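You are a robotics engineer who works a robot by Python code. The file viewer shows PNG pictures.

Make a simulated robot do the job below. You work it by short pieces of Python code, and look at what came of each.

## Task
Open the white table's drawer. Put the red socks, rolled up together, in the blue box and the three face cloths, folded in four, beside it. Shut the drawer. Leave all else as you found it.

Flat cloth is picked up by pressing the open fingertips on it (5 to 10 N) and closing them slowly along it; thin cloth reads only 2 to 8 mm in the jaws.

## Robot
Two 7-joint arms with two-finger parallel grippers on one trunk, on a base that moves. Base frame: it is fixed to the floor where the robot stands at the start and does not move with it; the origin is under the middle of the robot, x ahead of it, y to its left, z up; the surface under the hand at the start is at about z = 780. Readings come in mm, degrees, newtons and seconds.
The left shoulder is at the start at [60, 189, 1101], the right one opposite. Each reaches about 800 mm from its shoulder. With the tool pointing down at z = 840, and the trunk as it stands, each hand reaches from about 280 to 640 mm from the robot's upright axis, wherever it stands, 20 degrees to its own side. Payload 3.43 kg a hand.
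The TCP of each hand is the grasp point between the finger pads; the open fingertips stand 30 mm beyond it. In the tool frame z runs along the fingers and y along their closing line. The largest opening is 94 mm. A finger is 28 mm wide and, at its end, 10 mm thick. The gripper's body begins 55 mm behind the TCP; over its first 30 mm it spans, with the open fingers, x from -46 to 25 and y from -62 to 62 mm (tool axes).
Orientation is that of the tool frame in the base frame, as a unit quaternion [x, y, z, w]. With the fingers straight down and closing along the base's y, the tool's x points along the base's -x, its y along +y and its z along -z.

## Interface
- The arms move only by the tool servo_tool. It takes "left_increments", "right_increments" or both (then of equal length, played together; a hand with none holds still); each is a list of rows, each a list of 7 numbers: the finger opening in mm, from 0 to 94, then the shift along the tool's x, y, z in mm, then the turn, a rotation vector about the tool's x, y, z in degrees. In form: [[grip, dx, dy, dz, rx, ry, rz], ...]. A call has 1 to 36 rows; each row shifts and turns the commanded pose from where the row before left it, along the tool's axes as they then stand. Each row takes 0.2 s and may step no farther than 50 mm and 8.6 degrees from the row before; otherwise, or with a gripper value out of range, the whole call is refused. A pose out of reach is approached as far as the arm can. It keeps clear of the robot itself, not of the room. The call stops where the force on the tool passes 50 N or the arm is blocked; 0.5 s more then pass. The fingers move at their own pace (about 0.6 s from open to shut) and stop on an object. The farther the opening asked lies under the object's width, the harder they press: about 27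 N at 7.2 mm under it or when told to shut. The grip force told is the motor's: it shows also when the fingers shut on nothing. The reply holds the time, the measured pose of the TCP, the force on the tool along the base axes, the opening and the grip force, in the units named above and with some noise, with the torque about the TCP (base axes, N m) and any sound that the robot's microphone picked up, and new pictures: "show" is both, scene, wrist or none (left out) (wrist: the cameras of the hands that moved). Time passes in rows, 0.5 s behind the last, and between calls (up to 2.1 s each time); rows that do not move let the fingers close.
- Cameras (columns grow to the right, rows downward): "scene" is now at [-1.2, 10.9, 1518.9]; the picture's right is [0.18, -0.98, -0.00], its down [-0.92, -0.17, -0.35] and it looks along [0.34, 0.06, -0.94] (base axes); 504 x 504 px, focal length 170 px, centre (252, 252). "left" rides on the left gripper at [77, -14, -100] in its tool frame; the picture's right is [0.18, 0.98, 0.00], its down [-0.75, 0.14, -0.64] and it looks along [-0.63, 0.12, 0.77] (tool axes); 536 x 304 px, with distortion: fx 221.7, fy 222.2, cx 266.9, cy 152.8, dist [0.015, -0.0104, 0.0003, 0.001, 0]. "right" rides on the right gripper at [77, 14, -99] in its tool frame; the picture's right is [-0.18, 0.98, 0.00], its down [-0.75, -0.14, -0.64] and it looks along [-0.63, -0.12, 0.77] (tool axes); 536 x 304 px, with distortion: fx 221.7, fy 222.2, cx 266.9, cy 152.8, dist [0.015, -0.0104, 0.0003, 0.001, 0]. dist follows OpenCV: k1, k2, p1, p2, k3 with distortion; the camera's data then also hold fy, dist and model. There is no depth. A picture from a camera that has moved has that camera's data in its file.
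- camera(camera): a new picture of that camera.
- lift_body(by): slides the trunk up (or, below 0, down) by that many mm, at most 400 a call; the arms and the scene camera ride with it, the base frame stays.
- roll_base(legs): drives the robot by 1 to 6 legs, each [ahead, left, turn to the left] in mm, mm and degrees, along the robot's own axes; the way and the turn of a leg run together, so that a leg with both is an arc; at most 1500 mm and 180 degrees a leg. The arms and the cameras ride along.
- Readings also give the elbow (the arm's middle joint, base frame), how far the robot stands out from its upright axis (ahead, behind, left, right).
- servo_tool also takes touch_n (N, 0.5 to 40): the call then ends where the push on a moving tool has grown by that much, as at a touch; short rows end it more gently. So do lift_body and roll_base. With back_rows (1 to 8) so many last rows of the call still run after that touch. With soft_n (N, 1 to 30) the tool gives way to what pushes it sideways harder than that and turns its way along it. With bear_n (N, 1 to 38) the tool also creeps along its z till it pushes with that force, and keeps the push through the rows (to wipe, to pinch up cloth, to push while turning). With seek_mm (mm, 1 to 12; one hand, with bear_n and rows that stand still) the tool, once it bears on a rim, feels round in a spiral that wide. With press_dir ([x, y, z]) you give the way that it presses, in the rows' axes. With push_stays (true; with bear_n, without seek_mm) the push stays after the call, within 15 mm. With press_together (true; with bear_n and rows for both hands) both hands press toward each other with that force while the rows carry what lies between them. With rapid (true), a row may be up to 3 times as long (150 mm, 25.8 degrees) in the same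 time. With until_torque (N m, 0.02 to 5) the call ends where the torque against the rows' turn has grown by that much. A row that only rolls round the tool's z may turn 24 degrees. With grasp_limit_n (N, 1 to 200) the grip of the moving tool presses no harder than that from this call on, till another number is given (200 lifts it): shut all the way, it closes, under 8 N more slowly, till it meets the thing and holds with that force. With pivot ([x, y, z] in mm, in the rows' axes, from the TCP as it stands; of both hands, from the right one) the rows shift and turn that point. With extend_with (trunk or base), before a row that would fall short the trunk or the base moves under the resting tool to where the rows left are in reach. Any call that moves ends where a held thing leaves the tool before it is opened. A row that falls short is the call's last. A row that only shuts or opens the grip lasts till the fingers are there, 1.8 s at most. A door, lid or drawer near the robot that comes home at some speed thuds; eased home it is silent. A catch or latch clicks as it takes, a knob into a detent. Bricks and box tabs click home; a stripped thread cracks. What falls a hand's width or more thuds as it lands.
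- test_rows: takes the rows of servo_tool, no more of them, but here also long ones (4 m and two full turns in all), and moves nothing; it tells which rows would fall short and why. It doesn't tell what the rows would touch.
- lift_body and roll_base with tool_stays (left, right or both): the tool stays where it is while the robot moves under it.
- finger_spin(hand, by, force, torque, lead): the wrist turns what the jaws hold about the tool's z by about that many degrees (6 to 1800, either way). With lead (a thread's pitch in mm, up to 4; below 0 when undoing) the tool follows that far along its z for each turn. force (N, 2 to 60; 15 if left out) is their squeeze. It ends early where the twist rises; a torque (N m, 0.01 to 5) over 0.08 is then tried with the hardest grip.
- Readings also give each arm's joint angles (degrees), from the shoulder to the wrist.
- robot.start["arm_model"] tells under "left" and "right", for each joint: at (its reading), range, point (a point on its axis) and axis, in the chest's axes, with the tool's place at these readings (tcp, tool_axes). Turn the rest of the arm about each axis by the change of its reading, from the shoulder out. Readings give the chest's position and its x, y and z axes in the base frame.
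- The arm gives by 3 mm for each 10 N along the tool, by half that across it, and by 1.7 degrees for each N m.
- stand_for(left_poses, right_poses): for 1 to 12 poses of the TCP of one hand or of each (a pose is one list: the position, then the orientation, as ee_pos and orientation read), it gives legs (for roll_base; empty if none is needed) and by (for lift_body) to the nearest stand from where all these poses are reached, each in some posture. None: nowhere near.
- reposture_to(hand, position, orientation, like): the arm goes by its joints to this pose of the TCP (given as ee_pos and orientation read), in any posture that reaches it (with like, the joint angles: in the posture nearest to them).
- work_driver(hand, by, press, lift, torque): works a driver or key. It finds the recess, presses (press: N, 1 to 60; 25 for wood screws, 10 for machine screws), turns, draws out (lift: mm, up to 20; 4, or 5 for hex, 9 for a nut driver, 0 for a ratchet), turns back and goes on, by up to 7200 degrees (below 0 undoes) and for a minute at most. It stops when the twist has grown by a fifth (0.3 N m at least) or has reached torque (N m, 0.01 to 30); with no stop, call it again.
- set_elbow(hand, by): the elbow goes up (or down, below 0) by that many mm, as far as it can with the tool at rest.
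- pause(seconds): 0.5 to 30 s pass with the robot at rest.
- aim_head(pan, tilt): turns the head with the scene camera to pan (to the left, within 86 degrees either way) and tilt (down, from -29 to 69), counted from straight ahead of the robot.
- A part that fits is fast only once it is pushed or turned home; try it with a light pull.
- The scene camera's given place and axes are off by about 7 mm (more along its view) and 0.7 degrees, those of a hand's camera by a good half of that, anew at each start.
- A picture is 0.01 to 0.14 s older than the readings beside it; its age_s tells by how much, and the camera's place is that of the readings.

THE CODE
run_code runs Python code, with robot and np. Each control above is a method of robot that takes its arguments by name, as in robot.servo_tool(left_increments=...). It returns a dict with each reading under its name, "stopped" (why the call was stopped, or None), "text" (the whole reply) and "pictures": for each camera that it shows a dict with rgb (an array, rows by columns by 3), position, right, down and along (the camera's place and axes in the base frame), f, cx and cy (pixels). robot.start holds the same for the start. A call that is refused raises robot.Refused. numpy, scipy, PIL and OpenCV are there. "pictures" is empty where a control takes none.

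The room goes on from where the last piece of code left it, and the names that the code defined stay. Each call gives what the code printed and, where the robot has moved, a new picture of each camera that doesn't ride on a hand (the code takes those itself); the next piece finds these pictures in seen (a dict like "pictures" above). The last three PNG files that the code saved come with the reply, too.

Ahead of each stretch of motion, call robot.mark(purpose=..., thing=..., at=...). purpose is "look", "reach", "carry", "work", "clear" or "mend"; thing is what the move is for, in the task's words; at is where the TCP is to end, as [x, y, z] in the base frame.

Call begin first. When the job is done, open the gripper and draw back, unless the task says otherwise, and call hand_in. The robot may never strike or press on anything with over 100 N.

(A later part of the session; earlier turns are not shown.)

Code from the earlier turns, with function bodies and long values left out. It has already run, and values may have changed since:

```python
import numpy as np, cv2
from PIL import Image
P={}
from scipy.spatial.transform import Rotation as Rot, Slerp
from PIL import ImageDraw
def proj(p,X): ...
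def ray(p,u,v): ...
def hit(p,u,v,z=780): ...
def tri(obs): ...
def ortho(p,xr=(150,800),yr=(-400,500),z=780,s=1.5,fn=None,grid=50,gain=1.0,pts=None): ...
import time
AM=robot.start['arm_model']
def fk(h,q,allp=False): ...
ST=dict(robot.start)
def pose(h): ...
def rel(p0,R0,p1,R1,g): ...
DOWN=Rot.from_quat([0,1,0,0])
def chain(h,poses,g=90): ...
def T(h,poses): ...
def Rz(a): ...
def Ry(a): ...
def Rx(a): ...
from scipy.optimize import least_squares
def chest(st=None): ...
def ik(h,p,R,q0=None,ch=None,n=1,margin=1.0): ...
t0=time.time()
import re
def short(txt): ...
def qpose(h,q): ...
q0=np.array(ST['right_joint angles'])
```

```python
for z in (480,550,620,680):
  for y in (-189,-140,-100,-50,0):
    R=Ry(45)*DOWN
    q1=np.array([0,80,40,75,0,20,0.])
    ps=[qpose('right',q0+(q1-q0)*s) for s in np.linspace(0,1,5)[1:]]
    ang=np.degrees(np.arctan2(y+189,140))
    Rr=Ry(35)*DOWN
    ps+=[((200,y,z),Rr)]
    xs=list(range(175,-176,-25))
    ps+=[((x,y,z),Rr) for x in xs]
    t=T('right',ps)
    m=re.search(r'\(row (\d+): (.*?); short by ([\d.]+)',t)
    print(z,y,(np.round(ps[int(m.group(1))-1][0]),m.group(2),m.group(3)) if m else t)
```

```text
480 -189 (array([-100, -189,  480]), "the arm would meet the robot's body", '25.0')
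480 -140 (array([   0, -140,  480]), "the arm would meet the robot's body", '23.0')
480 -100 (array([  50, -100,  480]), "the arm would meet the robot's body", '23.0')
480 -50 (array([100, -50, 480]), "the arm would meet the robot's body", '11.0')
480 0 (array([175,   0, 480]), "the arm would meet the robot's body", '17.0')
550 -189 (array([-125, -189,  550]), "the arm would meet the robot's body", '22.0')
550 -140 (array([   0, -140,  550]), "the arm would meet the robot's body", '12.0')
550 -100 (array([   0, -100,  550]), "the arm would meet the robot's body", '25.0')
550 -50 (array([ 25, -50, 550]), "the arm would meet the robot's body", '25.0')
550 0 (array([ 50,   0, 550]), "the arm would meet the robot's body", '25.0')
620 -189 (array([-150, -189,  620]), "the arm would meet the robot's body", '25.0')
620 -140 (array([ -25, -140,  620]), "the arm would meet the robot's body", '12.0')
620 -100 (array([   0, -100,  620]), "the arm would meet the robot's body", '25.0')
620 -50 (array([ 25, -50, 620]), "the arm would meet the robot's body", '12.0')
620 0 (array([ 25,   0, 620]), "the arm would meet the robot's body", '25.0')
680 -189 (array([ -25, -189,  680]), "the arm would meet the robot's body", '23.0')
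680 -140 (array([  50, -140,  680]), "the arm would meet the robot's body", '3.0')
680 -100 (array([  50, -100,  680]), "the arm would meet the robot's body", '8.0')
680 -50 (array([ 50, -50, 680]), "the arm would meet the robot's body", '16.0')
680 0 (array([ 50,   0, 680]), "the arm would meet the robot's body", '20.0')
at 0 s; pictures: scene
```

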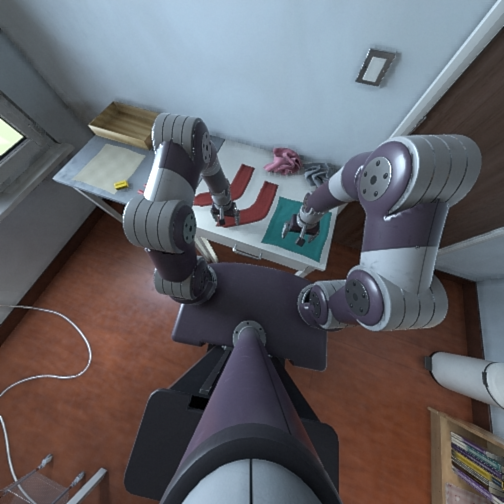

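```python
from scipy.interpolate import PchipInterpolator, CubicSpline
TH=-9.45; O=np.array([245.,-281.,0]); RT=Rz(TH)
def W(u,v=None,z=None):
    a=np.array(u,float) if v is None else np.array([u,v,z],float)
    return O+RT.apply(a)
def U(p): return RT.inv().apply(np.array(p,float)-O)
def ORI(yaw=0,tilt=0,tdir=0):
    # yaw of the down-pointing tool in table frame; then fingers lean by tilt toward direction tdir (0=+u, 90=+v)
    ax=Rz(tdir).apply([0,-1,0])
    return RT*Rot.from_rotvec(np.radians(tilt)*ax)*Rz(yaw)*DOWN
GR={'left':94.,'right':94.}
def upd(r,show=True):
    for k,v in r.items():
        if k not in('pictures',): ST[k]=v
    if show:
        print('t',r.get('time'),'stopped:',r.get('stopped'))
        for h in('left','right'):
            if h+'_ee_pos' in r:
                print(' ',h,'uvz',np.round(U(r[h+'_ee_pos']),1),'zdir',np.round((RT.inv()*Rot.from_quat(r[h+'_orientation'])).apply([0,0,1]),2),'open',r[h+'_opening'],'gf',r[h+'_grip_force'],'F',np.round(RT.inv().apply(r[h+'_ft_force']),1),'q',np.round(r[h+'_joint angles']).astype(int).tolist())
        known=('time','left_','right_','trunk','robot x','stands','chest','head','stopped','text','pictures')
        ex={k:v for k,v in r.items() if not k.startswith(known)}
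        if ex: print('  ',ex)
    return r
def base_uv():
    x,y,a=ST['robot x, y, heading']; q=U([x,y,0]); return np.round([q[0],q[1],a-TH],1)
def drive(u,v,head=0,**kw):
    x,y,a=ST['robot x, y, heading']; t=W(u,v,0); da=(head+TH)-a
    d=Rz(-a).apply(t-np.array([x,y,0])); th=np.radians(da)
    if abs(th)>1e-4:
        V=np.array([[np.sin(th),-(1-np.cos(th))],[1-np.cos(th),np.sin(th)]])/th
        d=np.linalg.solve(V,d[:2])
    r=robot.roll_base(legs=[[float(d[0]),float(d[1]),float(da)]],**kw); upd(r); print('base',base_uv(),'stands',ST['stands out'],'chest z',ST['chest position'][2]); return r
def tortho(p,ur=(-50,650),vr=(-50,770),z=780,s=1.5,fn=None,grid=50,gain=1.0,pts=None):
    q=dict(p); q['position']=U(p['position'])
    for k in('right','down','along'): q[k]=RT.inv().apply(p[k])
    return ortho(q,ur,vr,z,s,fn,grid,gain,pts)
def cam(c,n=1):
    p=dict(robot.camera(camera=c)['pictures'][c])
    if n>1:
        a=[p['rgb'].astype(float)]+[robot.camera(camera=c)['pictures'][c]['rgb'].astype(float) for i in range(n-1)]
        p['rgb']=np.mean(a,0).round().astype(np.uint8)
    return p
def big(p,fn,k=2.5,box=None,gain=1.0,flip=False):
    a=np.clip(p['rgb'].astype(float)*gain,0,255).astype(np.uint8); im=Image.fromarray(a)
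    if box: im=im.crop(box)
    im=im.resize((int(im.width*k),int(im.height*k)),Image.LANCZOS)
    if flip: im=im.rotate(180)
    im.save(fn); return im
# check IK for handle from candidate stands
for dist in (540,580,620):
    ch=(W(-dist,237,1100),RT.as_matrix())
    for tilt in (60,75,90):
        out=[]
        for pull in (0,110,220):
            e,q=ik('left',W(-40-pull,361,712),ORI(90,tilt,0),ch=ch,n=2); out.append((round(e,1),np.round(q).astype(int).tolist()))
        print(dist,tilt,out)
```

```text
540 60 [(np.float64(0.0), [-14, 54, 66, 63, 13, -62, 91]), (np.float64(0.0), [-23, 45, 85, 67, 20, -76, 97]), (np.float64(0.0), [-56, 47, 94, 70, 47, -80, 116])]
540 75 [(np.float64(0.0), [-15, 65, 65, 55, 15, -80, 91]), (np.float64(0.0), [-26, 60, 84, 55, 25, -92, 98]), (np.float64(0.0), [-70, 62, 93, 55, 66, -86, 119])]
540 90 [(np.float64(0.0), [-15, 80, 60, 45, 15, -95, 91]), (np.float64(0.0), [-27, 77, 77, 45, 28, -106, 99]), (np.float64(0.0), [-76, 81, 81, 48, 78, -97, 119])]
580 60 [(np.float64(0.0), [-12, 58, 59, 60, 12, -57, 89]), (np.float64(0.0), [-19, 48, 78, 66, 17, -71, 94]), (np.float64(0.0), [-38, 44, 94, 67, 33, -81, 105])]
580 75 [(np.float64(0.0), [-13, 69, 58, 53, 13, -75, 90]), (np.float64(0.0), [-21, 61, 77, 56, 20, -88, 95]), (np.float64(0.0), [-46, 60, 93, 53, 44, -94, 108])]
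580 90 [(np.float64(0.0), [-13, 83, 52, 43, 13, -89, 90]), (np.float64(0.0), [-21, 77, 71, 46, 22, -103, 95]), (np.float64(0.0), [-49, 78, 84, 43, 52, -106, 110])]
620 60 [(np.float64(0.0), [-11, 63, 52, 56, 12, -51, 88]), (np.float64(0.0), [-16, 51, 71, 65, 15, -66, 92]), (np.float64(0.0), [-28, 44, 90, 66, 24, -78, 99])]
620 75 [(np.float64(0.0), [-11, 73, 51, 49, 12, -69, 89]), (np.float64(0.0), [-17, 63, 71, 56, 16, -84, 93]), (np.float64(0.0), [-32, 60, 88, 55, 31, -94, 102])]
620 90 [(np.float64(0.0), [-12, 88, 45, 41, 12, -83, 89]), (np.float64(0.0), [-17, 79, 65, 46, 18, -98, 93]), (np.float64(0.0), [-34, 77, 81, 44, 36, -108, 102])]
at 0 s; pictures: none, as the robot has not moved
```

```python
x,y,a=ST['robot x, y, heading']; tgt=W(-580,237,0)
robot.mark(purpose='reach',thing="white table's drawer handle",at=[float(c) for c in W(-180,427,829)])
r=drive(-580,237,0)
S1=cam('scene',5); L1=cam('left',2); R1=cam('right',2)
big(S1,'s.png',4,(110,60,420,300)); big(L1,'l.png',gain=1.3); big(R1,'r.png',gain=1.3)
```

```text
t 2.2 stopped: None
  left uvz [-181.8  426.4  828.2] zdir [ 0.  0. -1.] open 93.8 gf 0.1 F [0.1 0.1 0.1] q [0, 22, 44, 96, 0, 18, 0]
  right uvz [-254.   111.5  908.7] zdir [ 0. -0. -1.] open 93.8 gf 0.0 F [ 0.2 -0.1  0.4] q [-14, 1, 43, 114, 0, 23, 14]
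base [-5.836e+02  2.310e+02  2.000e-01] stands [440.0, 250.0, 260.0, 270.0] chest z 1099.9
at 2 s; pictures: scene, s.png, l.png, r.png
```

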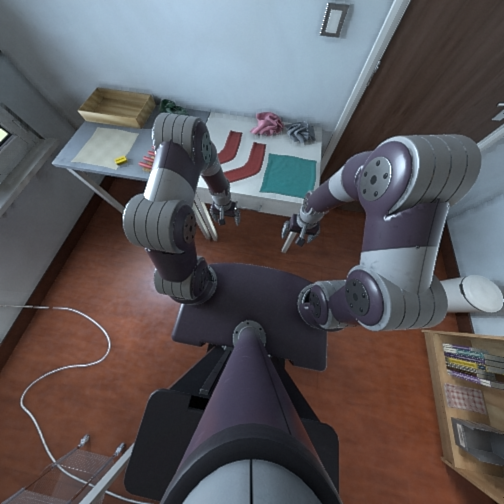

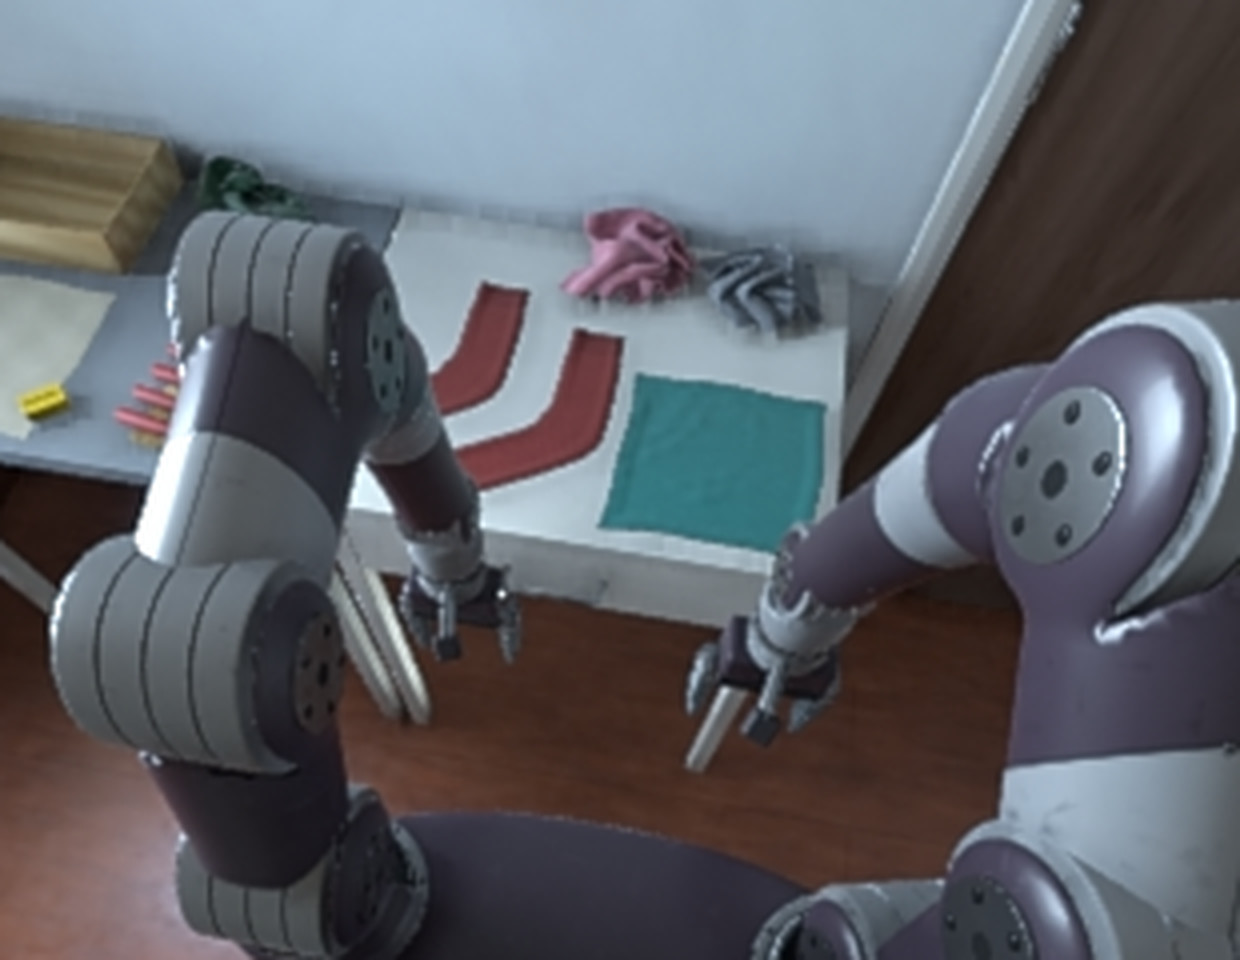

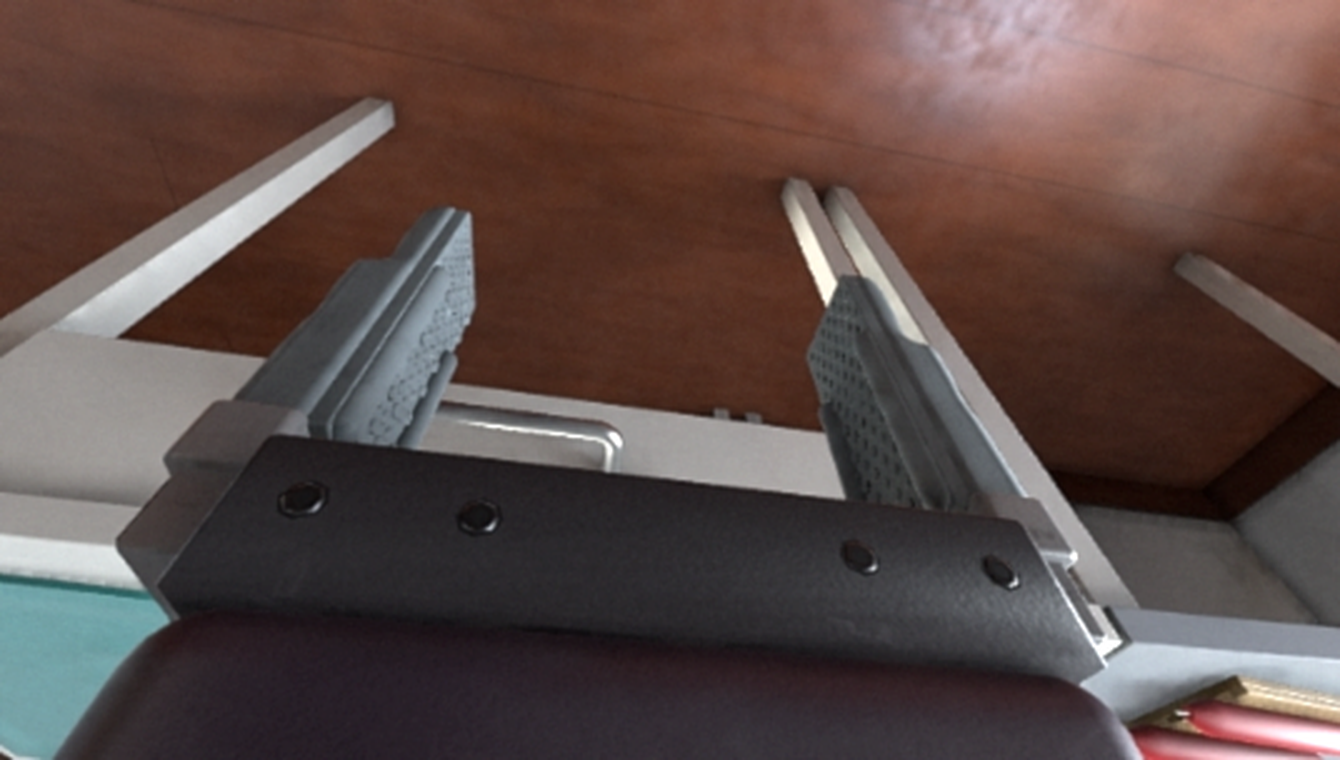

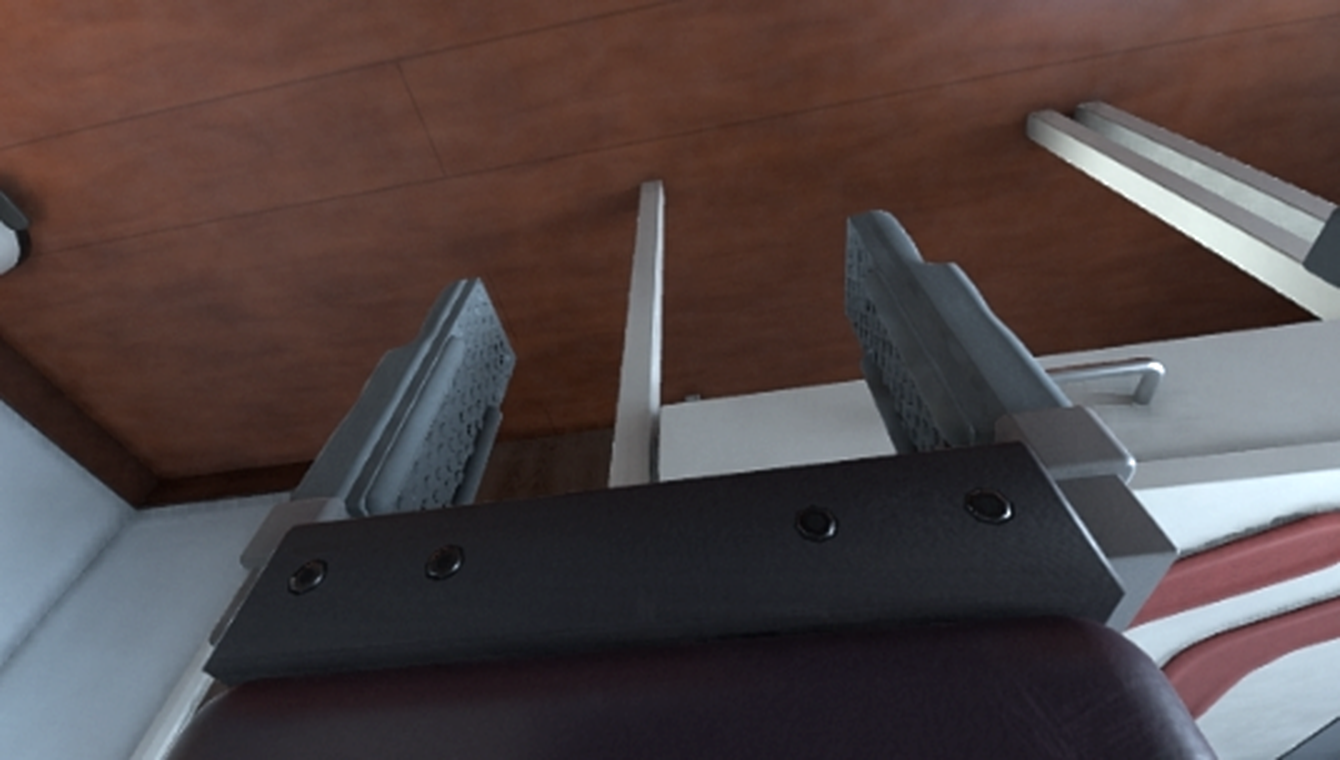

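```python
def px(u,v,k=2.5,box=(0,0)): return ((u+.5)/k-.5+box[0],(v+.5)/k-.5+box[1])
X,e=tri([(L1,*px(612,432)),(R1,*px(1154,367))]); print('bend',U(X),e)
def hit_u(p,u,v,uu):
    o=U(p['position']); d=RT.inv().apply(ray(p,u,v)); return o+d*(uu-o[0])/d[0]
ub=U(X)[0]
print('bar pt',hit_u(L1,*px(450,412),ub),hit_u(R1,*px(1060,374),ub))
zb=U(X)[2]
print('post base',U(hit(R1,*px(1143,399),z=zb)))
for a,b in [((378,100),(652,182)),((797,180),(1043,111))]:
    X,e=tri([(L1,*px(*a)),(R1,*px(*b))]); print('leg',U(X),e)
X,e=tri([(L1,*px(54,330)),(R1,*px(661,406))]); print('front lower right',U(X),e)
print('scene right bend',hit_u(P['scene'],*px(880,712,4,(40,80)),ub),'left bend',hit_u(P['scene'],*px(776,682,4,(40,80)),ub))
tortho(S1,fn='s.png',s=1.4)
```

```text
bend [-26.31428795 423.57037115 695.40073174] [array([ 0.1, -1.1]), array([0.2, 0.9])]
bar pt [-26.31428795 331.65960907 698.49728525] [-26.31428795 364.24762334 688.1318138 ]
post base [  2.83606617 425.71292351 695.40073174]
leg [19.24398134 33.22154396 34.23337445] [array([ 0.1, -1.3]), array([0. , 1.1])]
leg [ 18.83435835 677.81875295  33.17701416] [array([ 0.4, -1.1]), array([-0.3,  1.2])]
front lower right [ 13.22324961  58.1574042  627.41131519] [array([ 0.3, -2.1]), array([0.2, 1.5])]
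scene right bend [-26.31428795 304.10262814 722.31488429] left bend [-26.31428795 444.79802987 699.98241632]
at 2 s; pictures: s.png
```

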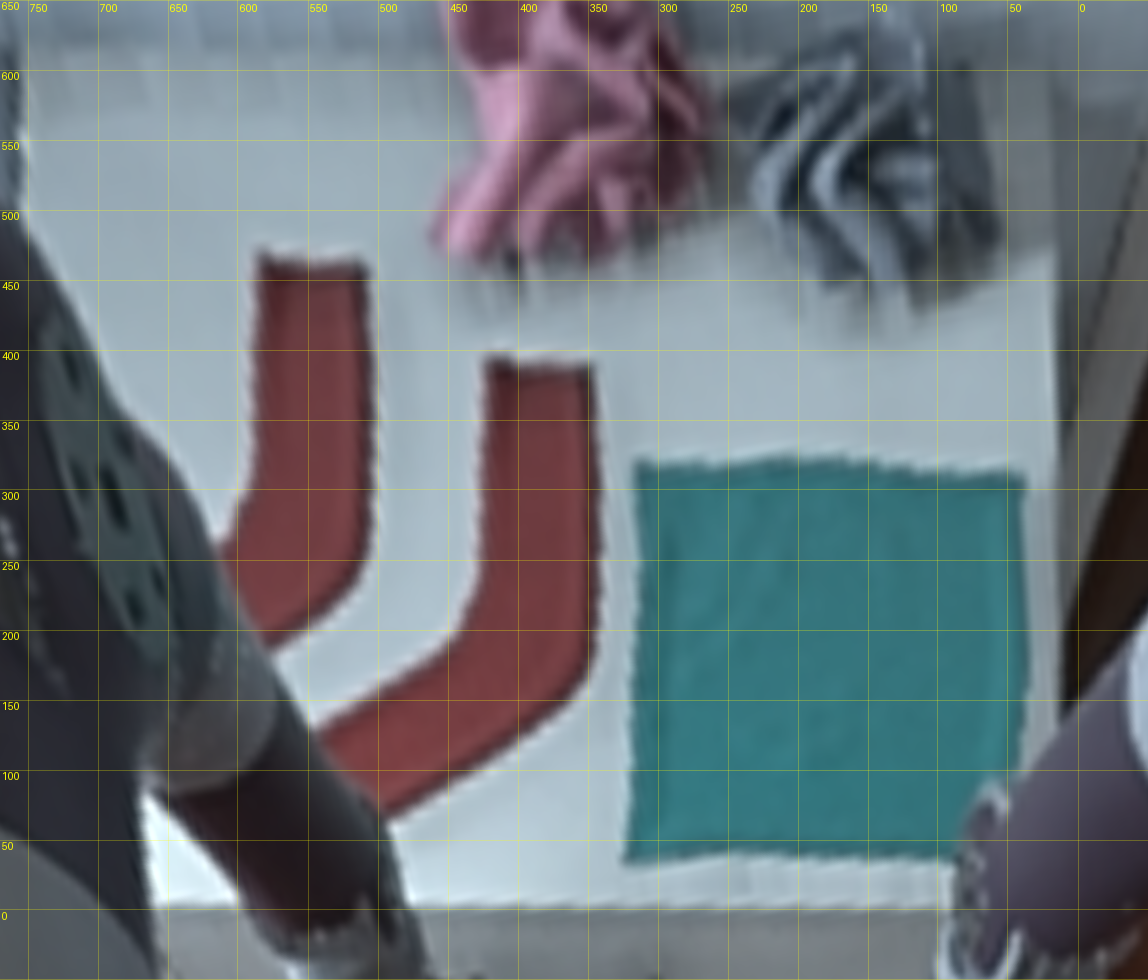

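```python
def path(h,wps,g0=None,start=None,dense=400):
    # wps: list of (uvz, Rot or None, grip or None)
    p,R=start or pose(h); g=GR[h] if g0 is None else g0
    Ps=[U(p)];Rs=[R];Gs=[g]
    for w in wps:
        Ps.append(np.array(w[0],float) if w[0] is not None else Ps[-1]); Rs.append(w[1] if len(w)>1 and w[1] is not None else Rs[-1]); Gs.append(w[2] if len(w)>2 and w[2] is not None else Gs[-1])
    return np.array(Ps),Rs,np.array(Gs,float)
def seglen(pp,v,w):
    Ps,Rs,Gs=pp
    return np.array([max(np.linalg.norm(Ps[i+1]-Ps[i])/v,np.degrees((Rs[i].inv()*Rs[i+1]).magnitude())/w,abs(Gs[i+1]-Gs[i])/40,1e-3) for i in range(len(Ps)-1)])
def build(L=None,R=None,v=35,w=7.5,lin=False,ease=True):
    pp={h:path(h,x) for h,x in(('left',L),('right',R)) if x}
    sl={h:seglen(p,v,w) for h,p in pp.items()}
    if len(pp)==2 and len(sl['left'])==len(sl['right']):
        m=np.maximum(sl['left'],sl['right']); sl={h:m for h in sl}
    tot=max(s.sum() for s in sl.values())
    N=max(1,int(np.ceil(tot+(1.0 if ease and tot>2 else 0))))
    while True:
        if ease and N>3:
            wt=np.ones(N); wt[0]=wt[-1]=0.45
            if N>8: wt[1]=wt[-2]=0.85
        else: wt=np.ones(N)
        s=np.cumsum(wt)/wt.sum(); out={};ok=True;poses={}
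        for h,(Ps,Rs,Gs) in pp.items():
            t=np.r_[0,np.cumsum(sl[h])]; t/=t[-1]; s=np.clip(s,0,1)
            if lin or len(t)<3: Q=np.stack([np.interp(s,t,Ps[:,k]) for k in range(3)],1)
            else: Q=PchipInterpolator(t,Ps)(s)
            RR=Slerp(t,Rot.concatenate(Rs))(s); G=np.interp(s,t,Gs)
            p,Rr=pose(h); rows=[]; poses[h]=[]
            for i in range(N):
                q=W(Q[i]); row=rel(p,Rr,q,RR[i],G[i]); rows.append([float(c) for c in row]); p,Rr=q,RR[i]; poses[h].append((q,RR[i]))
                if np.linalg.norm(row[1:4])>49.5 or np.linalg.norm(row[4:])>8.5: ok=False
            out[h+'_increments']=rows
        if ok: return out,poses
        N+=1
def check(L=None,R=None,**kw):
    rows,poses=build(L,R,**kw); n=len(list(rows.values())[0])
    if n>36:
        k=int(np.ceil(n/36)); rows={}
        for h,ps in poses.items(): rows[h+'_increments']=chain(h,ps[::-1][::k][::-1])
    t=robot.test_rows(**rows)['text']; print(n,'rows:',t[:600]); return 'every row' in t
def go(L=None,R=None,v=35,w=7.5,lin=False,ease=True,test=True,hold=0,quiet=False,**kw):
    rows,poses=build(L,R,v,w,lin,ease)
    for k in rows: rows[k]+= [[rows[k][-1][0],0,0,0,0,0,0]]*hold
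    n=len(list(rows.values())[0])
    if test:
        tr=rows
        if n>36:
            k=int(np.ceil(n/36)); tr={h+'_increments':chain(h,ps[::-1][::k][::-1]) for h,ps in poses.items()}
        t=robot.test_rows(**tr)['text']
        if 'fall short' in t: raise RuntimeError(t)
    nch=int(np.ceil(n/36)); sz=int(np.ceil(n/nch))
    for i in range(0,n,sz):
        part={k:x[i:i+sz] for k,x in rows.items()}
        r=robot.servo_tool(**part,**kw); upd(r,show=(not quiet and (i+sz>=n or r['stopped'])))
        for k,x in part.items(): GR[k.split('_')[0]]=x[-1][0]
        if r['stopped']: break
    return r
def mark(purpose,thing,uvz): robot.mark(purpose=purpose,thing=thing,at=[float(round(c,1)) for c in W(uvz)])
def at(h): return U(ST[h+'_ee_pos'])
RH=ORI(90,72,0); zH=(RT.inv()*RH).apply([0,0,1]); BAR=np.array([-26,358,695.])
pre=BAR-zH*75
check(L=[(pre,RH,40),(BAR-zH*12,RH,40),(BAR-zH*12-[230,0,0],RH,40)])
mark('reach',"white table's drawer handle",pre)
go(L=[(pre,RH,44)])
L2=cam('left',2); big(L2,'l.png',gain=1.2)
```

```text
31 rows: left hand would fall short: row 14, 15, 16, 17, 18, 19, 20, 21, 26, 27, 28, 29, 30, 31 (row 14: joint 3, 5 at its end (1 is at the shoulder); short by 7.0 mm and 4.0 degrees; no clear posture reaches the last pose from here; it does with the base 100.0 mm ahead and 0.0 to the left; it does with the tool turned by [-5.0, 1.0, -14.0] degrees about the base axes; with extend_with the robot looks for a place from which the rows are in reach)
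Traceback (most recent call last):
  File "code13", line 66, in <module>
    go(L=[(pre,RH,44)])
    ~~^^^^^^^^^^^^^^^^^
  File "code13", line 52, in go
    if 'fall short' in t: raise RuntimeError(t)
                          ^^^^^^^^^^^^^^^^^^^^^
RuntimeError: left hand would fall short: row 12, 13, 14, 15, 16 (row 12: joint 3, 5 at its end (1 is at the shoulder); short by 9.0 mm and 6.0 degrees; another posture of the arm reaches the last pose; with extend_with the robot looks for a place from which the rows are in reach)
at 2 s; pictures: scene
```

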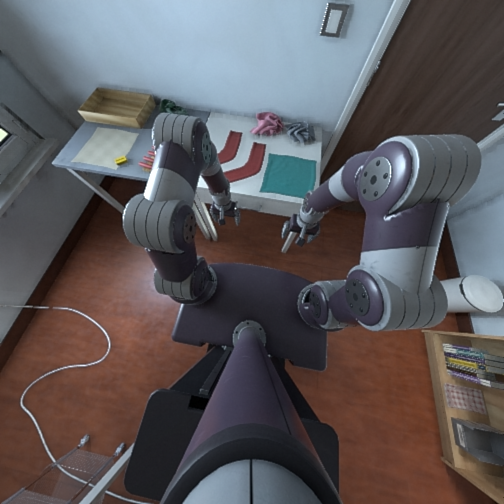

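```python
def jw(h,uvz,R,g=None,like=None,n=6,q0=None,start=None,verbose=True):
    qa=np.array(q0 if q0 is not None else ST[h+'_joint angles'],float)
    e,qb=ik(h,W(uvz),R,q0=like if like is not None else qa)
    if verbose: print(h,'ik err',round(e,1),np.round(qb).astype(int).tolist())
    pa,Ra=start or pose(h); fa,FRa=qpose(h,qa); fb,FRb=qpose(h,qb)
    da,db=pa-fa,W(uvz)-fb; ra,rb=(Ra*FRa.inv()).as_rotvec(),(R*FRb.inv()).as_rotvec()
    out=[]
    for s in np.linspace(0,1,n+1)[1:]:
        p,Rr=qpose(h,qa+(qb-qa)*s)
        out.append((U(p+da*(1-s)+db*s),Rot.from_rotvec(ra*(1-s)+rb*s)*Rr,None if g is None else GR[h]+(g-GR[h])*s))
    return out
wp=jw('left',pre,RH,44,like=[-15,60,70,56,15,-80,91])
print([np.round(w[0]) for w in wp])
check(L=wp+[(BAR-zH*12,RH,40),(BAR-zH*12-[210,0,0],RH,40)])
```

```text
left ik err 0.0 [-16, 59, 71, 57, 15, -79, 92]
[array([-140.,  408.,  788.]), array([-107.,  392.,  756.]), array([-86., 379., 733.]), array([-77., 368., 719.]), array([-80., 362., 714.]), array([-97., 358., 718.])]
30 rows: every row is in reach
at 2 s; pictures: scene
```

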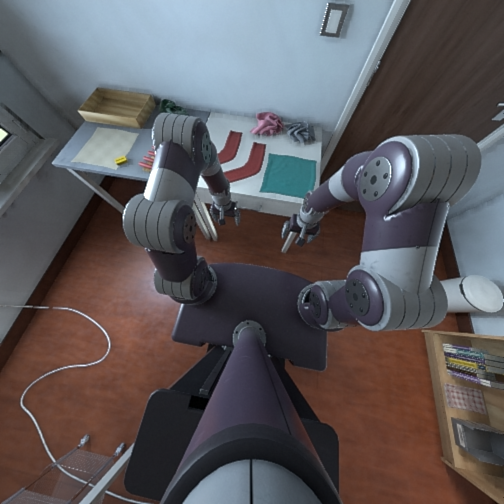

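```python
us=[-152,-130,-115,-106,-101,-97.3]
wp2=[(np.r_[u,w[0][1:]],w[1],w[2]) for u,w in zip(us,wp)]
mark('reach',"white table's drawer handle",pre)
go(L=wp2)
L2=cam('left',2); im=big(L2,'l.png',gain=1.2)
d=ImageDraw.Draw(im)
for vv in range(295,425,10):
    q=(proj(L2,W(-26,vv,695))+.5)*2.5; d.ellipse([q[0]-2,q[1]-2,q[0]+2,q[1]+2],fill='red')
im.save('l.png')
```

```text
t 5.9 stopped: None
  left uvz [-99.  357.7 719.1] zdir [ 0.95  0.   -0.31] open 45.6 gf 0.0 F [-1.5  1.4  0. ] q [-16, 53, 86, 42, 16, -73, 90]
  right uvz [-255.9  111.4  909.4] zdir [ 0. -0. -1.] open 93.8 gf 0.1 F [0.  0.  0.1] q [-14, 4, 36, 118, 0, 21, 14]
   {"left joints allow a turn about the tool's z of": [260.0, -80.0]}
at 6 s; pictures: scene, l.png
```

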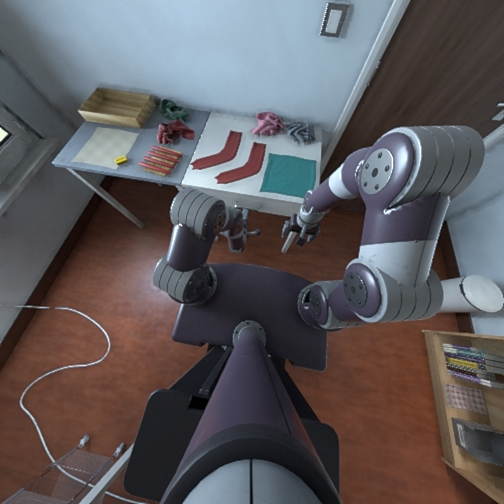

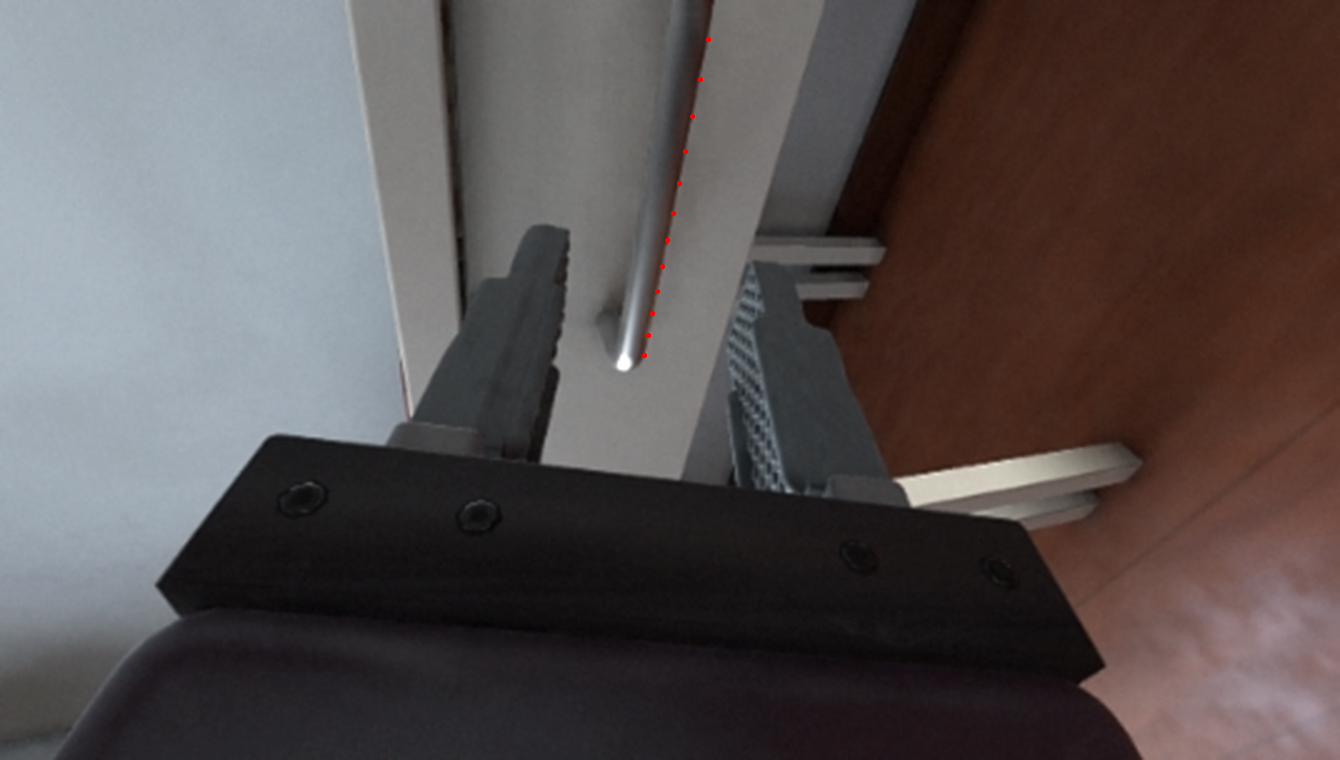

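```python
X,e=tri([(L1,*px(612,432)),(L2,*px(628,358))]); print('bend',U(X),e)
X,e=tri([(L1,*px(612,432)),(L2,*px(628,358)),(R1,*px(1154,367))]); print('bend',U(X),e)
print('base',U(hit(L2,*px(608,322),z=U(X)[2])), hit_u(L2,*px(608,322),5))
S2=cam('scene',8)
big(S2,'s.png',5,(50,70,330,230))
tortho(S2,fn='l.png',vr=(-50,1600),s=0.9,grid=100)
print(ST['chest position'])
```

```text
bend [-22.2090938  422.23312893 697.36694335] [array([-1.2,  1.7]), array([2. , 2.2])]
bend [-25.93883359 421.50894869 697.81223999] [array([-1.4,  0.1]), array([2.7, 4. ]), array([-0.2,  2. ])]
base [ 17.23334685 429.45337512 697.81223999] [  5.         420.67249081 701.74900491]
[-289.9, 45.2, 1098.8]
at 6 s; pictures: s.png, l.png
```

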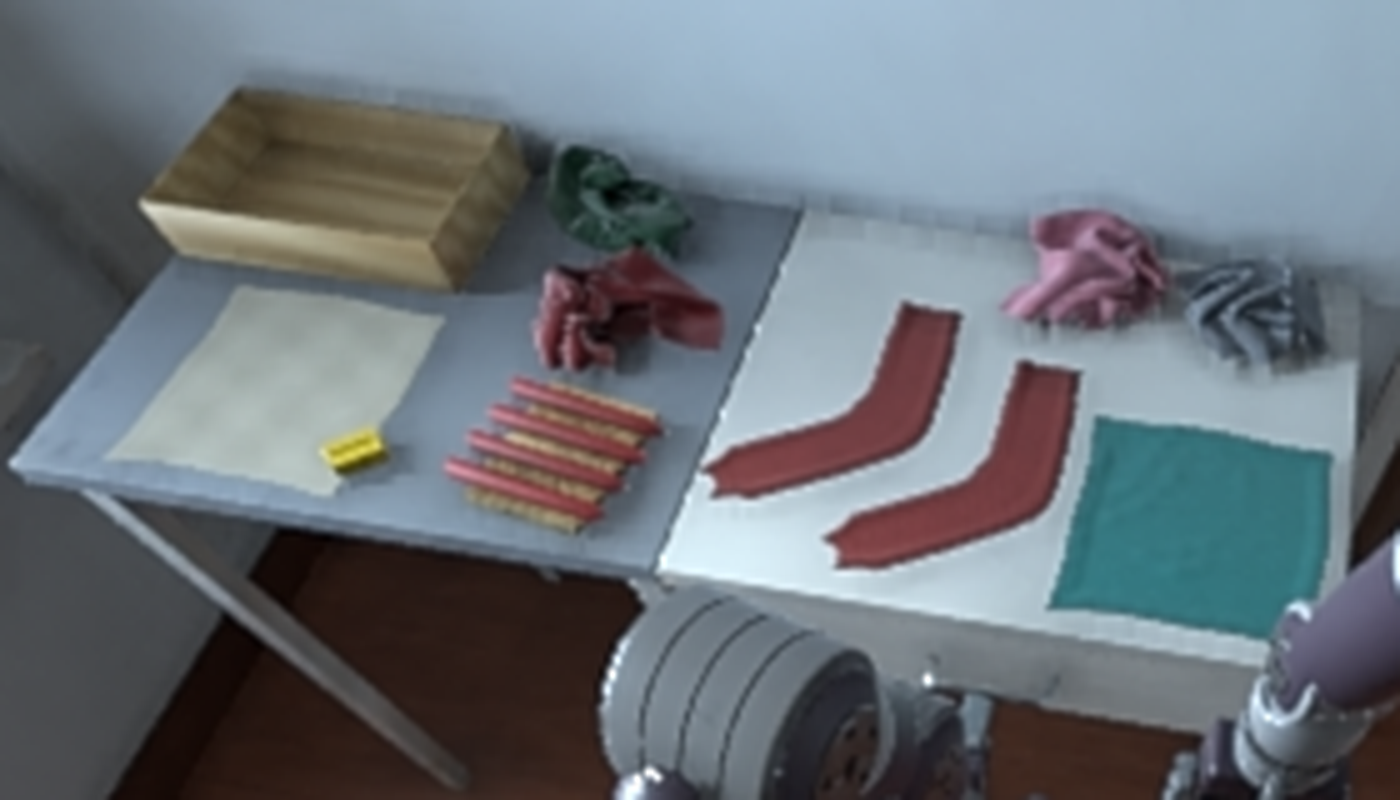

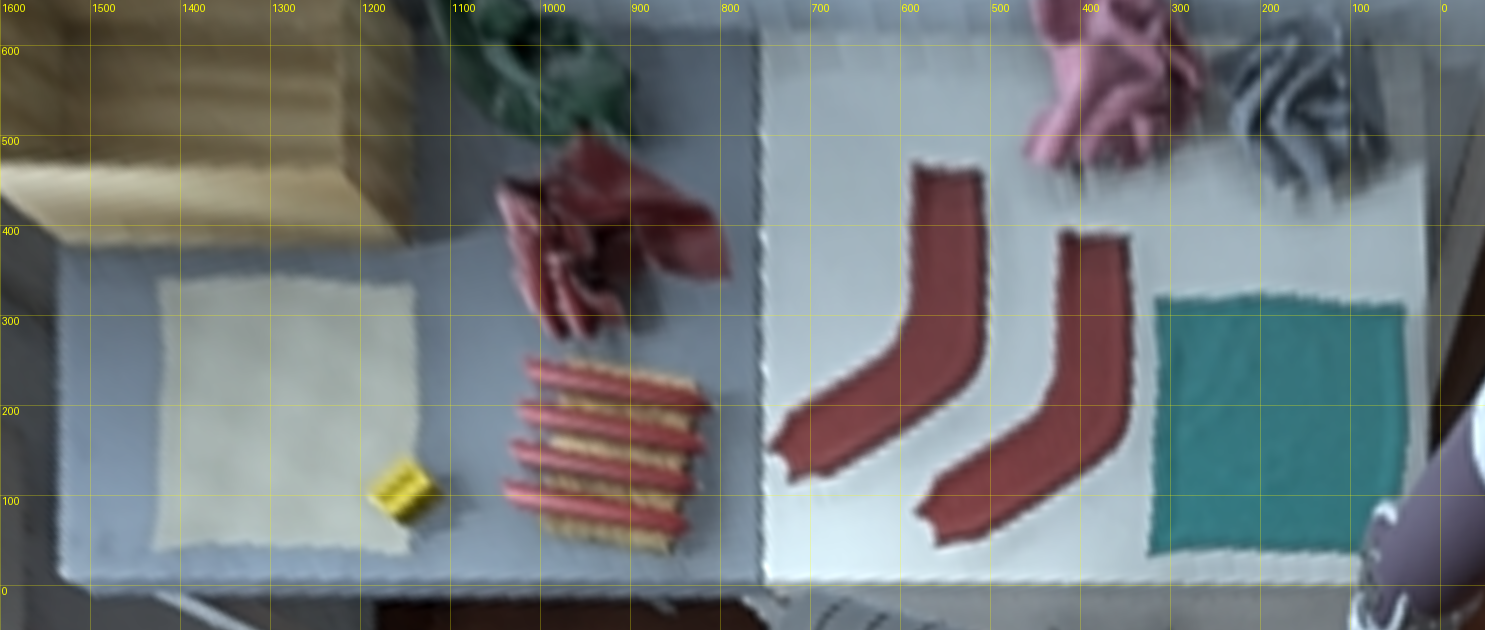

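```python
BAR=np.array([-24,357,698.]); gp=BAR-zH*14
mark('reach',"white table's drawer handle",gp)
go(L=[(gp,RH,30)],v=20)
def grip(h,g,n=1,**kw):
    r=robot.servo_tool(**{h+'_increments':[[g,0,0,0,0,0,0]]*n},**kw); GR[h]=g; return upd(r)
grip('left',0)
L3=cam('left'); big(L3,'l.png',gain=1.2)
```

```text
t 8.0 stopped: None
  left uvz [-37.1 357.5 703.5] zdir [ 0.95  0.   -0.31] open 31.6 gf 0.1 F [-1.2  1.  -0.4] q [-13, 63, 74, 34, 14, -64, 88]
  right uvz [-255.9  111.5  909.4] zdir [ 0. -0. -1.] open 93.8 gf 0.1 F [-0.3  0.1  0.2] q [-14, 4, 36, 118, 0, 21, 14]
   {"left joints allow a turn about the tool's z of": [260.0, -80.0]}
t 8.6 stopped: None
  left uvz [-38.7 357.3 700.1] zdir [ 0.95 -0.01 -0.31] open 11.6 gf 26.9 F [-4.  -0.4 -4.2] q [-13, 64, 74, 34, 13, -64, 88]
  right uvz [-255.7  111.4  909.4] zdir [ 0. -0. -1.] open 93.8 gf 0.1 F [-0.1 -0.   0. ] q [-14, 4, 36, 118, 0, 21, 14]
   {"left joints allow a turn about the tool's z of": [260.0, -80.0]}
at 9 s; pictures: scene, l.png
```

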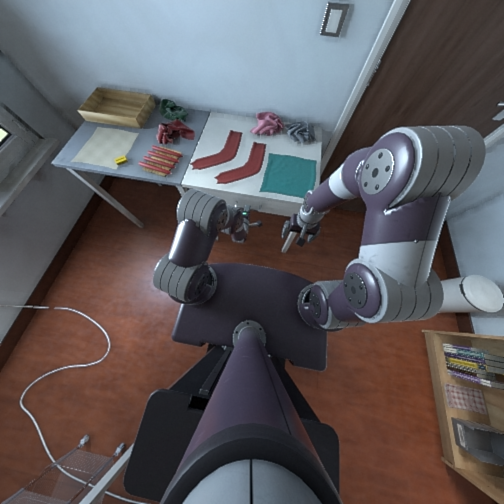

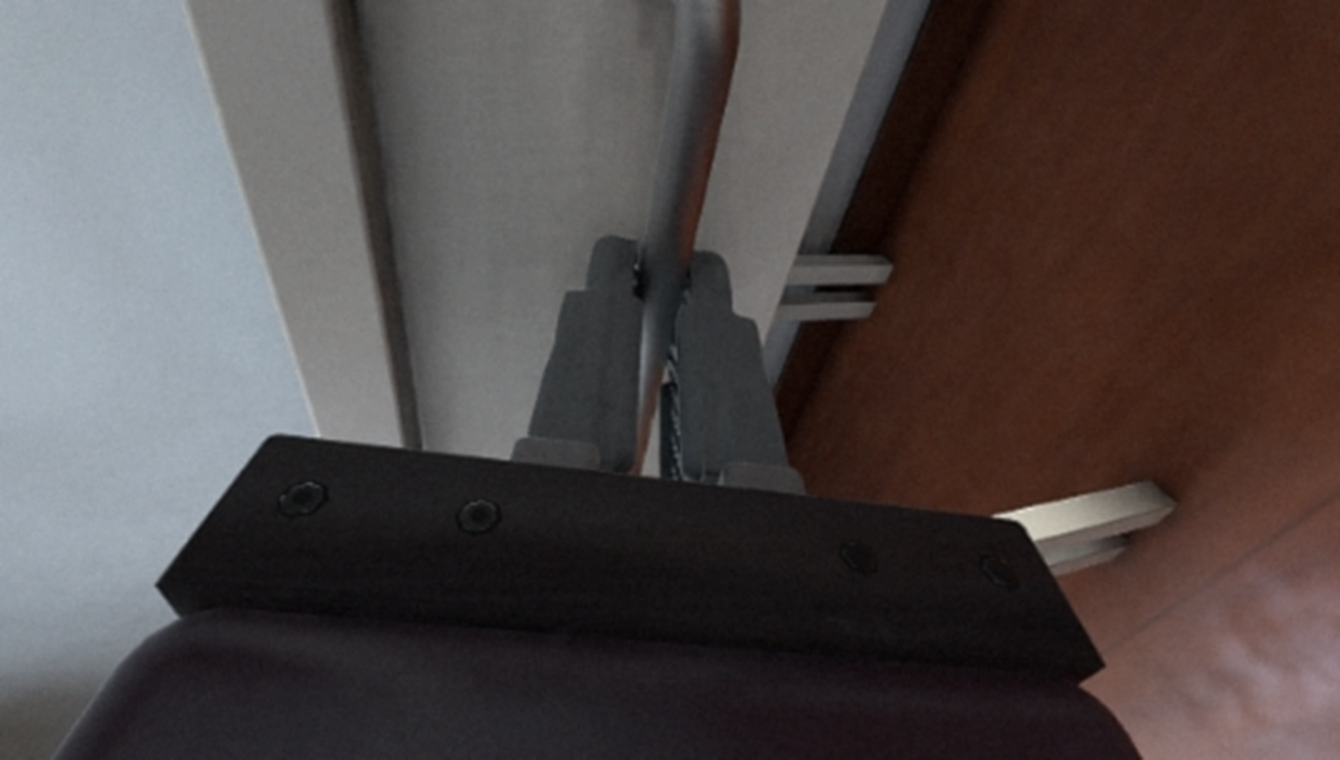

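```python
p=at('left'); tgt=p-[200,0,0]
mark('work',"white table's drawer",tgt)
r=go(L=[(tgt,None,0)],v=18,soft_n=6)
print(r['text'][:300])
S3=cam('scene',6); big(S3,'s.png',6,(160,140,350,280),gain=1.2); R3=cam('right',2); big(R3,'r.png',gain=1.3)
```

```text
t 11.9 stopped: None
  left uvz [-231.9  356.8  698.5] zdir [ 0.96  0.01 -0.29] open 11.9 gf 27.5 F [ 9.7  6.5 -0.1] q [-36, 62, 86, 57, 35, -93, 104]
  right uvz [-255.4  111.8  909.2] zdir [ 0. -0. -1.] open 93.8 gf 0.0 F [ 0.1  0.  -0.1] q [-14, 4, 36, 119, 0, 21, 14]
   {"left joints allow a turn about the tool's z of": [280.0, 0.0]}
time: 11.9
left_ee_pos: [74.8, 109.0, 698.5]
left_orientation: [-0.522, 0.609, -0.455, 0.387]
left_ft_force: [10.6, 4.8, -0.1]
left_moment: [0.07, -0.02, 0.09]
left_opening: 11.9
left_grip_force: 27.5
left_joint angles: [-36.3, 61.9, 85.7, 56.9, 34.9, -93.4, 104.5]
left_elbow: [-63.9, 82.1, 1019.0]
at 12 s; pictures: scene, s.png, r.png
```

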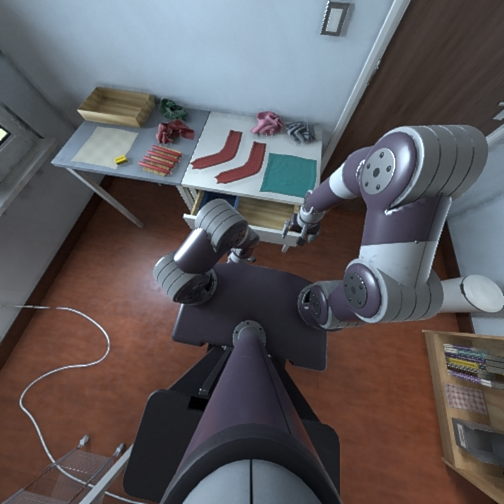

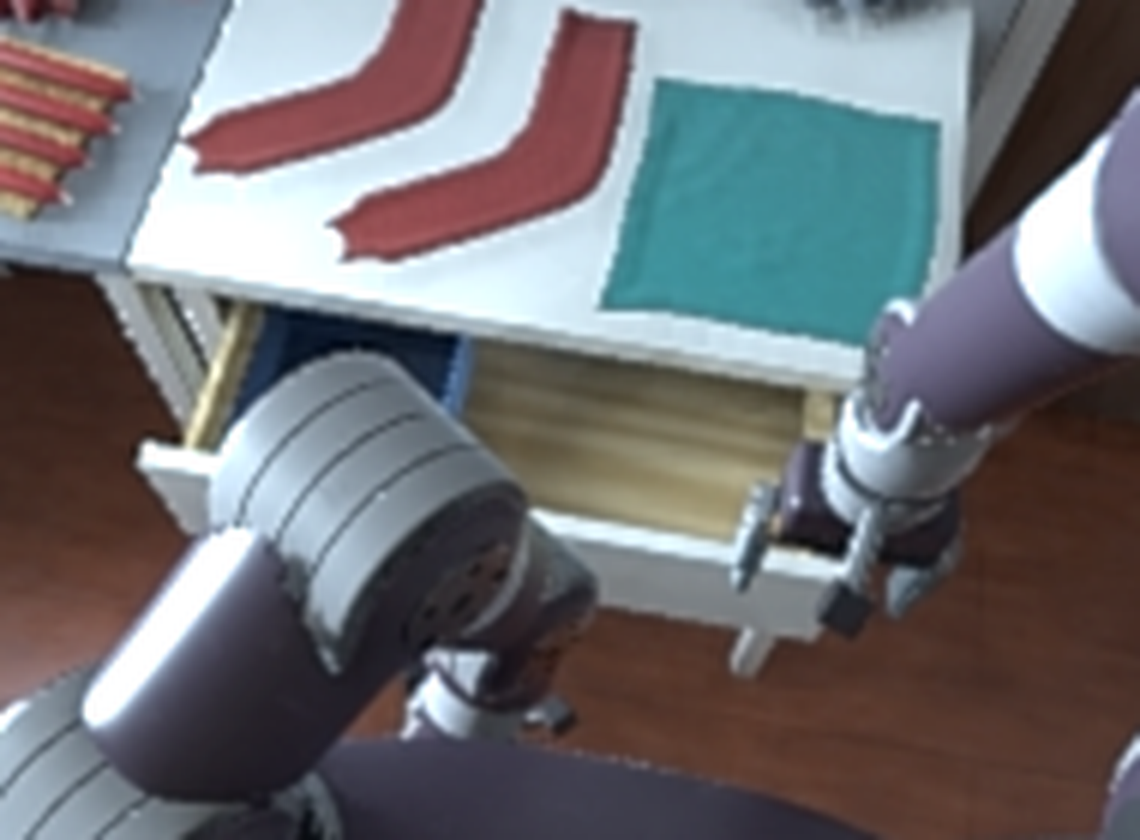

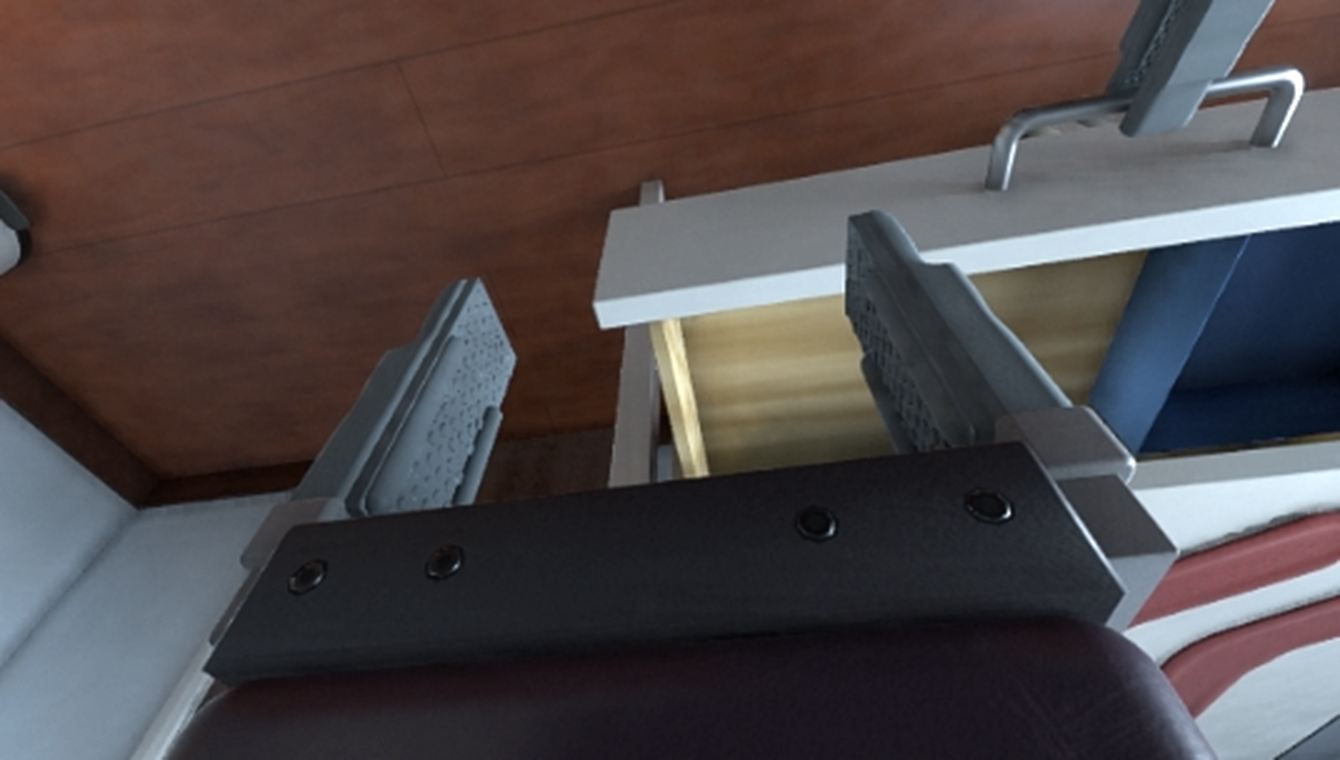

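```python
grip_rows=None
p=at('left'); Rl=pose('left')[1]
back=p-np.array([32,0,-6])
qa=np.array(ST['left_joint angles'])
e,qb=ik('left',W(back),Rl,q0=qa); print(e,qb)
LOOKL=ORI(50,42,50); tL=np.array([-200,620,1010.])
wp=jw('left',tL,LOOKL,None,like=[30,20,30,90,0,-10,0],q0=qb,start=(W(back),Rl),n=8)
print([np.round(w[0]) for w in wp]); print([np.round(U(W(w[0])+w[1].apply([0,0,30]))) for w in wp])
```

```text
0.00017545421577921366 [-47.8749378   61.35620559  88.61990649  58.11141039  45.56819287
 -92.8422487  110.744942  ]
left ik err 0.0 [21, 5, 15, 134, 57, -22, -33]
[array([-215.,  366.,  719.]), array([-171.,  389.,  746.]), array([-137.,  424.,  781.]), array([-118.,  468.,  825.]), array([-116.,  514.,  872.]), array([-131.,  559.,  920.]), array([-160.,  595.,  967.]), array([-200.,  620., 1010.])]
[array([-187.,  372.,  709.]), array([-145.,  399.,  733.]), array([-115.,  438.,  767.]), array([-99., 483., 808.]), array([-99., 531., 854.]), array([-116.,  575.,  900.]), array([-147.,  611.,  946.]), array([-187.,  635.,  988.])]
at 12 s; pictures: none, as the robot has not moved
```

```python
LOOKL=ORI(50,40,50); tL=np.array([-170,640,1000.])
wpL=[(p-np.array([3,0,0]),Rl,36),(back,Rl,40),((-268,385,760),ORI(82,58,4),40),((-255,450,840),ORI(70,44,18),40),((-220,540,920),ORI(58,40,38),40),(tL,LOOKL,40)]
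check(L=wpL)
q=qa
for w in wpL:
    e,q=ik('left',W(w[0]),w[1],q0=q); print(round(e,1),np.round(q))
tR=np.array([-70,110,960.]); LOOKR=ORI(0,32,0)
wpR=jw('right',tR,LOOKR,40,like=[0,30,30,90,0,-10,0]); check(R=wpR)
check(L=wpL,R=wpR)
```

```text
17 rows: left hand would fall short: row 5, 6, 7, 8, 9, 10, 11, 12, 13, 14, 15, 16, 17 (row 5: the arm would meet the robot's body; short by 18.0 mm and 5.0 degrees; another posture of the arm reaches the last pose; with extend_with the robot looks for a place from which the rows are in reach)
0.0 [-37.  62.  86.  57.  35. -93. 105.]
0.0 [-48.  61.  89.  58.  46. -93. 111.]
0.0 [-32.  36.  84.  93.  30. -86.  97.]
0.0 [ -8.  15.  63. 125.  19. -65.  62.]
0.0 [ 10.   6.  37. 133.  30. -37.  18.]
0.0 [ 23.  15.   9. 129.  61. -19. -39.]
right ik err 0.0 [-10, 31, -2, 123, 61, -6, -52]
7 rows: every row is in reach
17 rows: left hand would fall short: row 5, 6, 7, 8, 9, 10, 11, 12, 13, 14, 15, 16, 17 (row 5: the arm would meet the robot's body; short by 10.0 mm and 3.0 degrees; another posture of the arm reaches the last pose; with extend_with the robot looks for a place from which the rows are in reach)
at 12 s; pictures: scene
```

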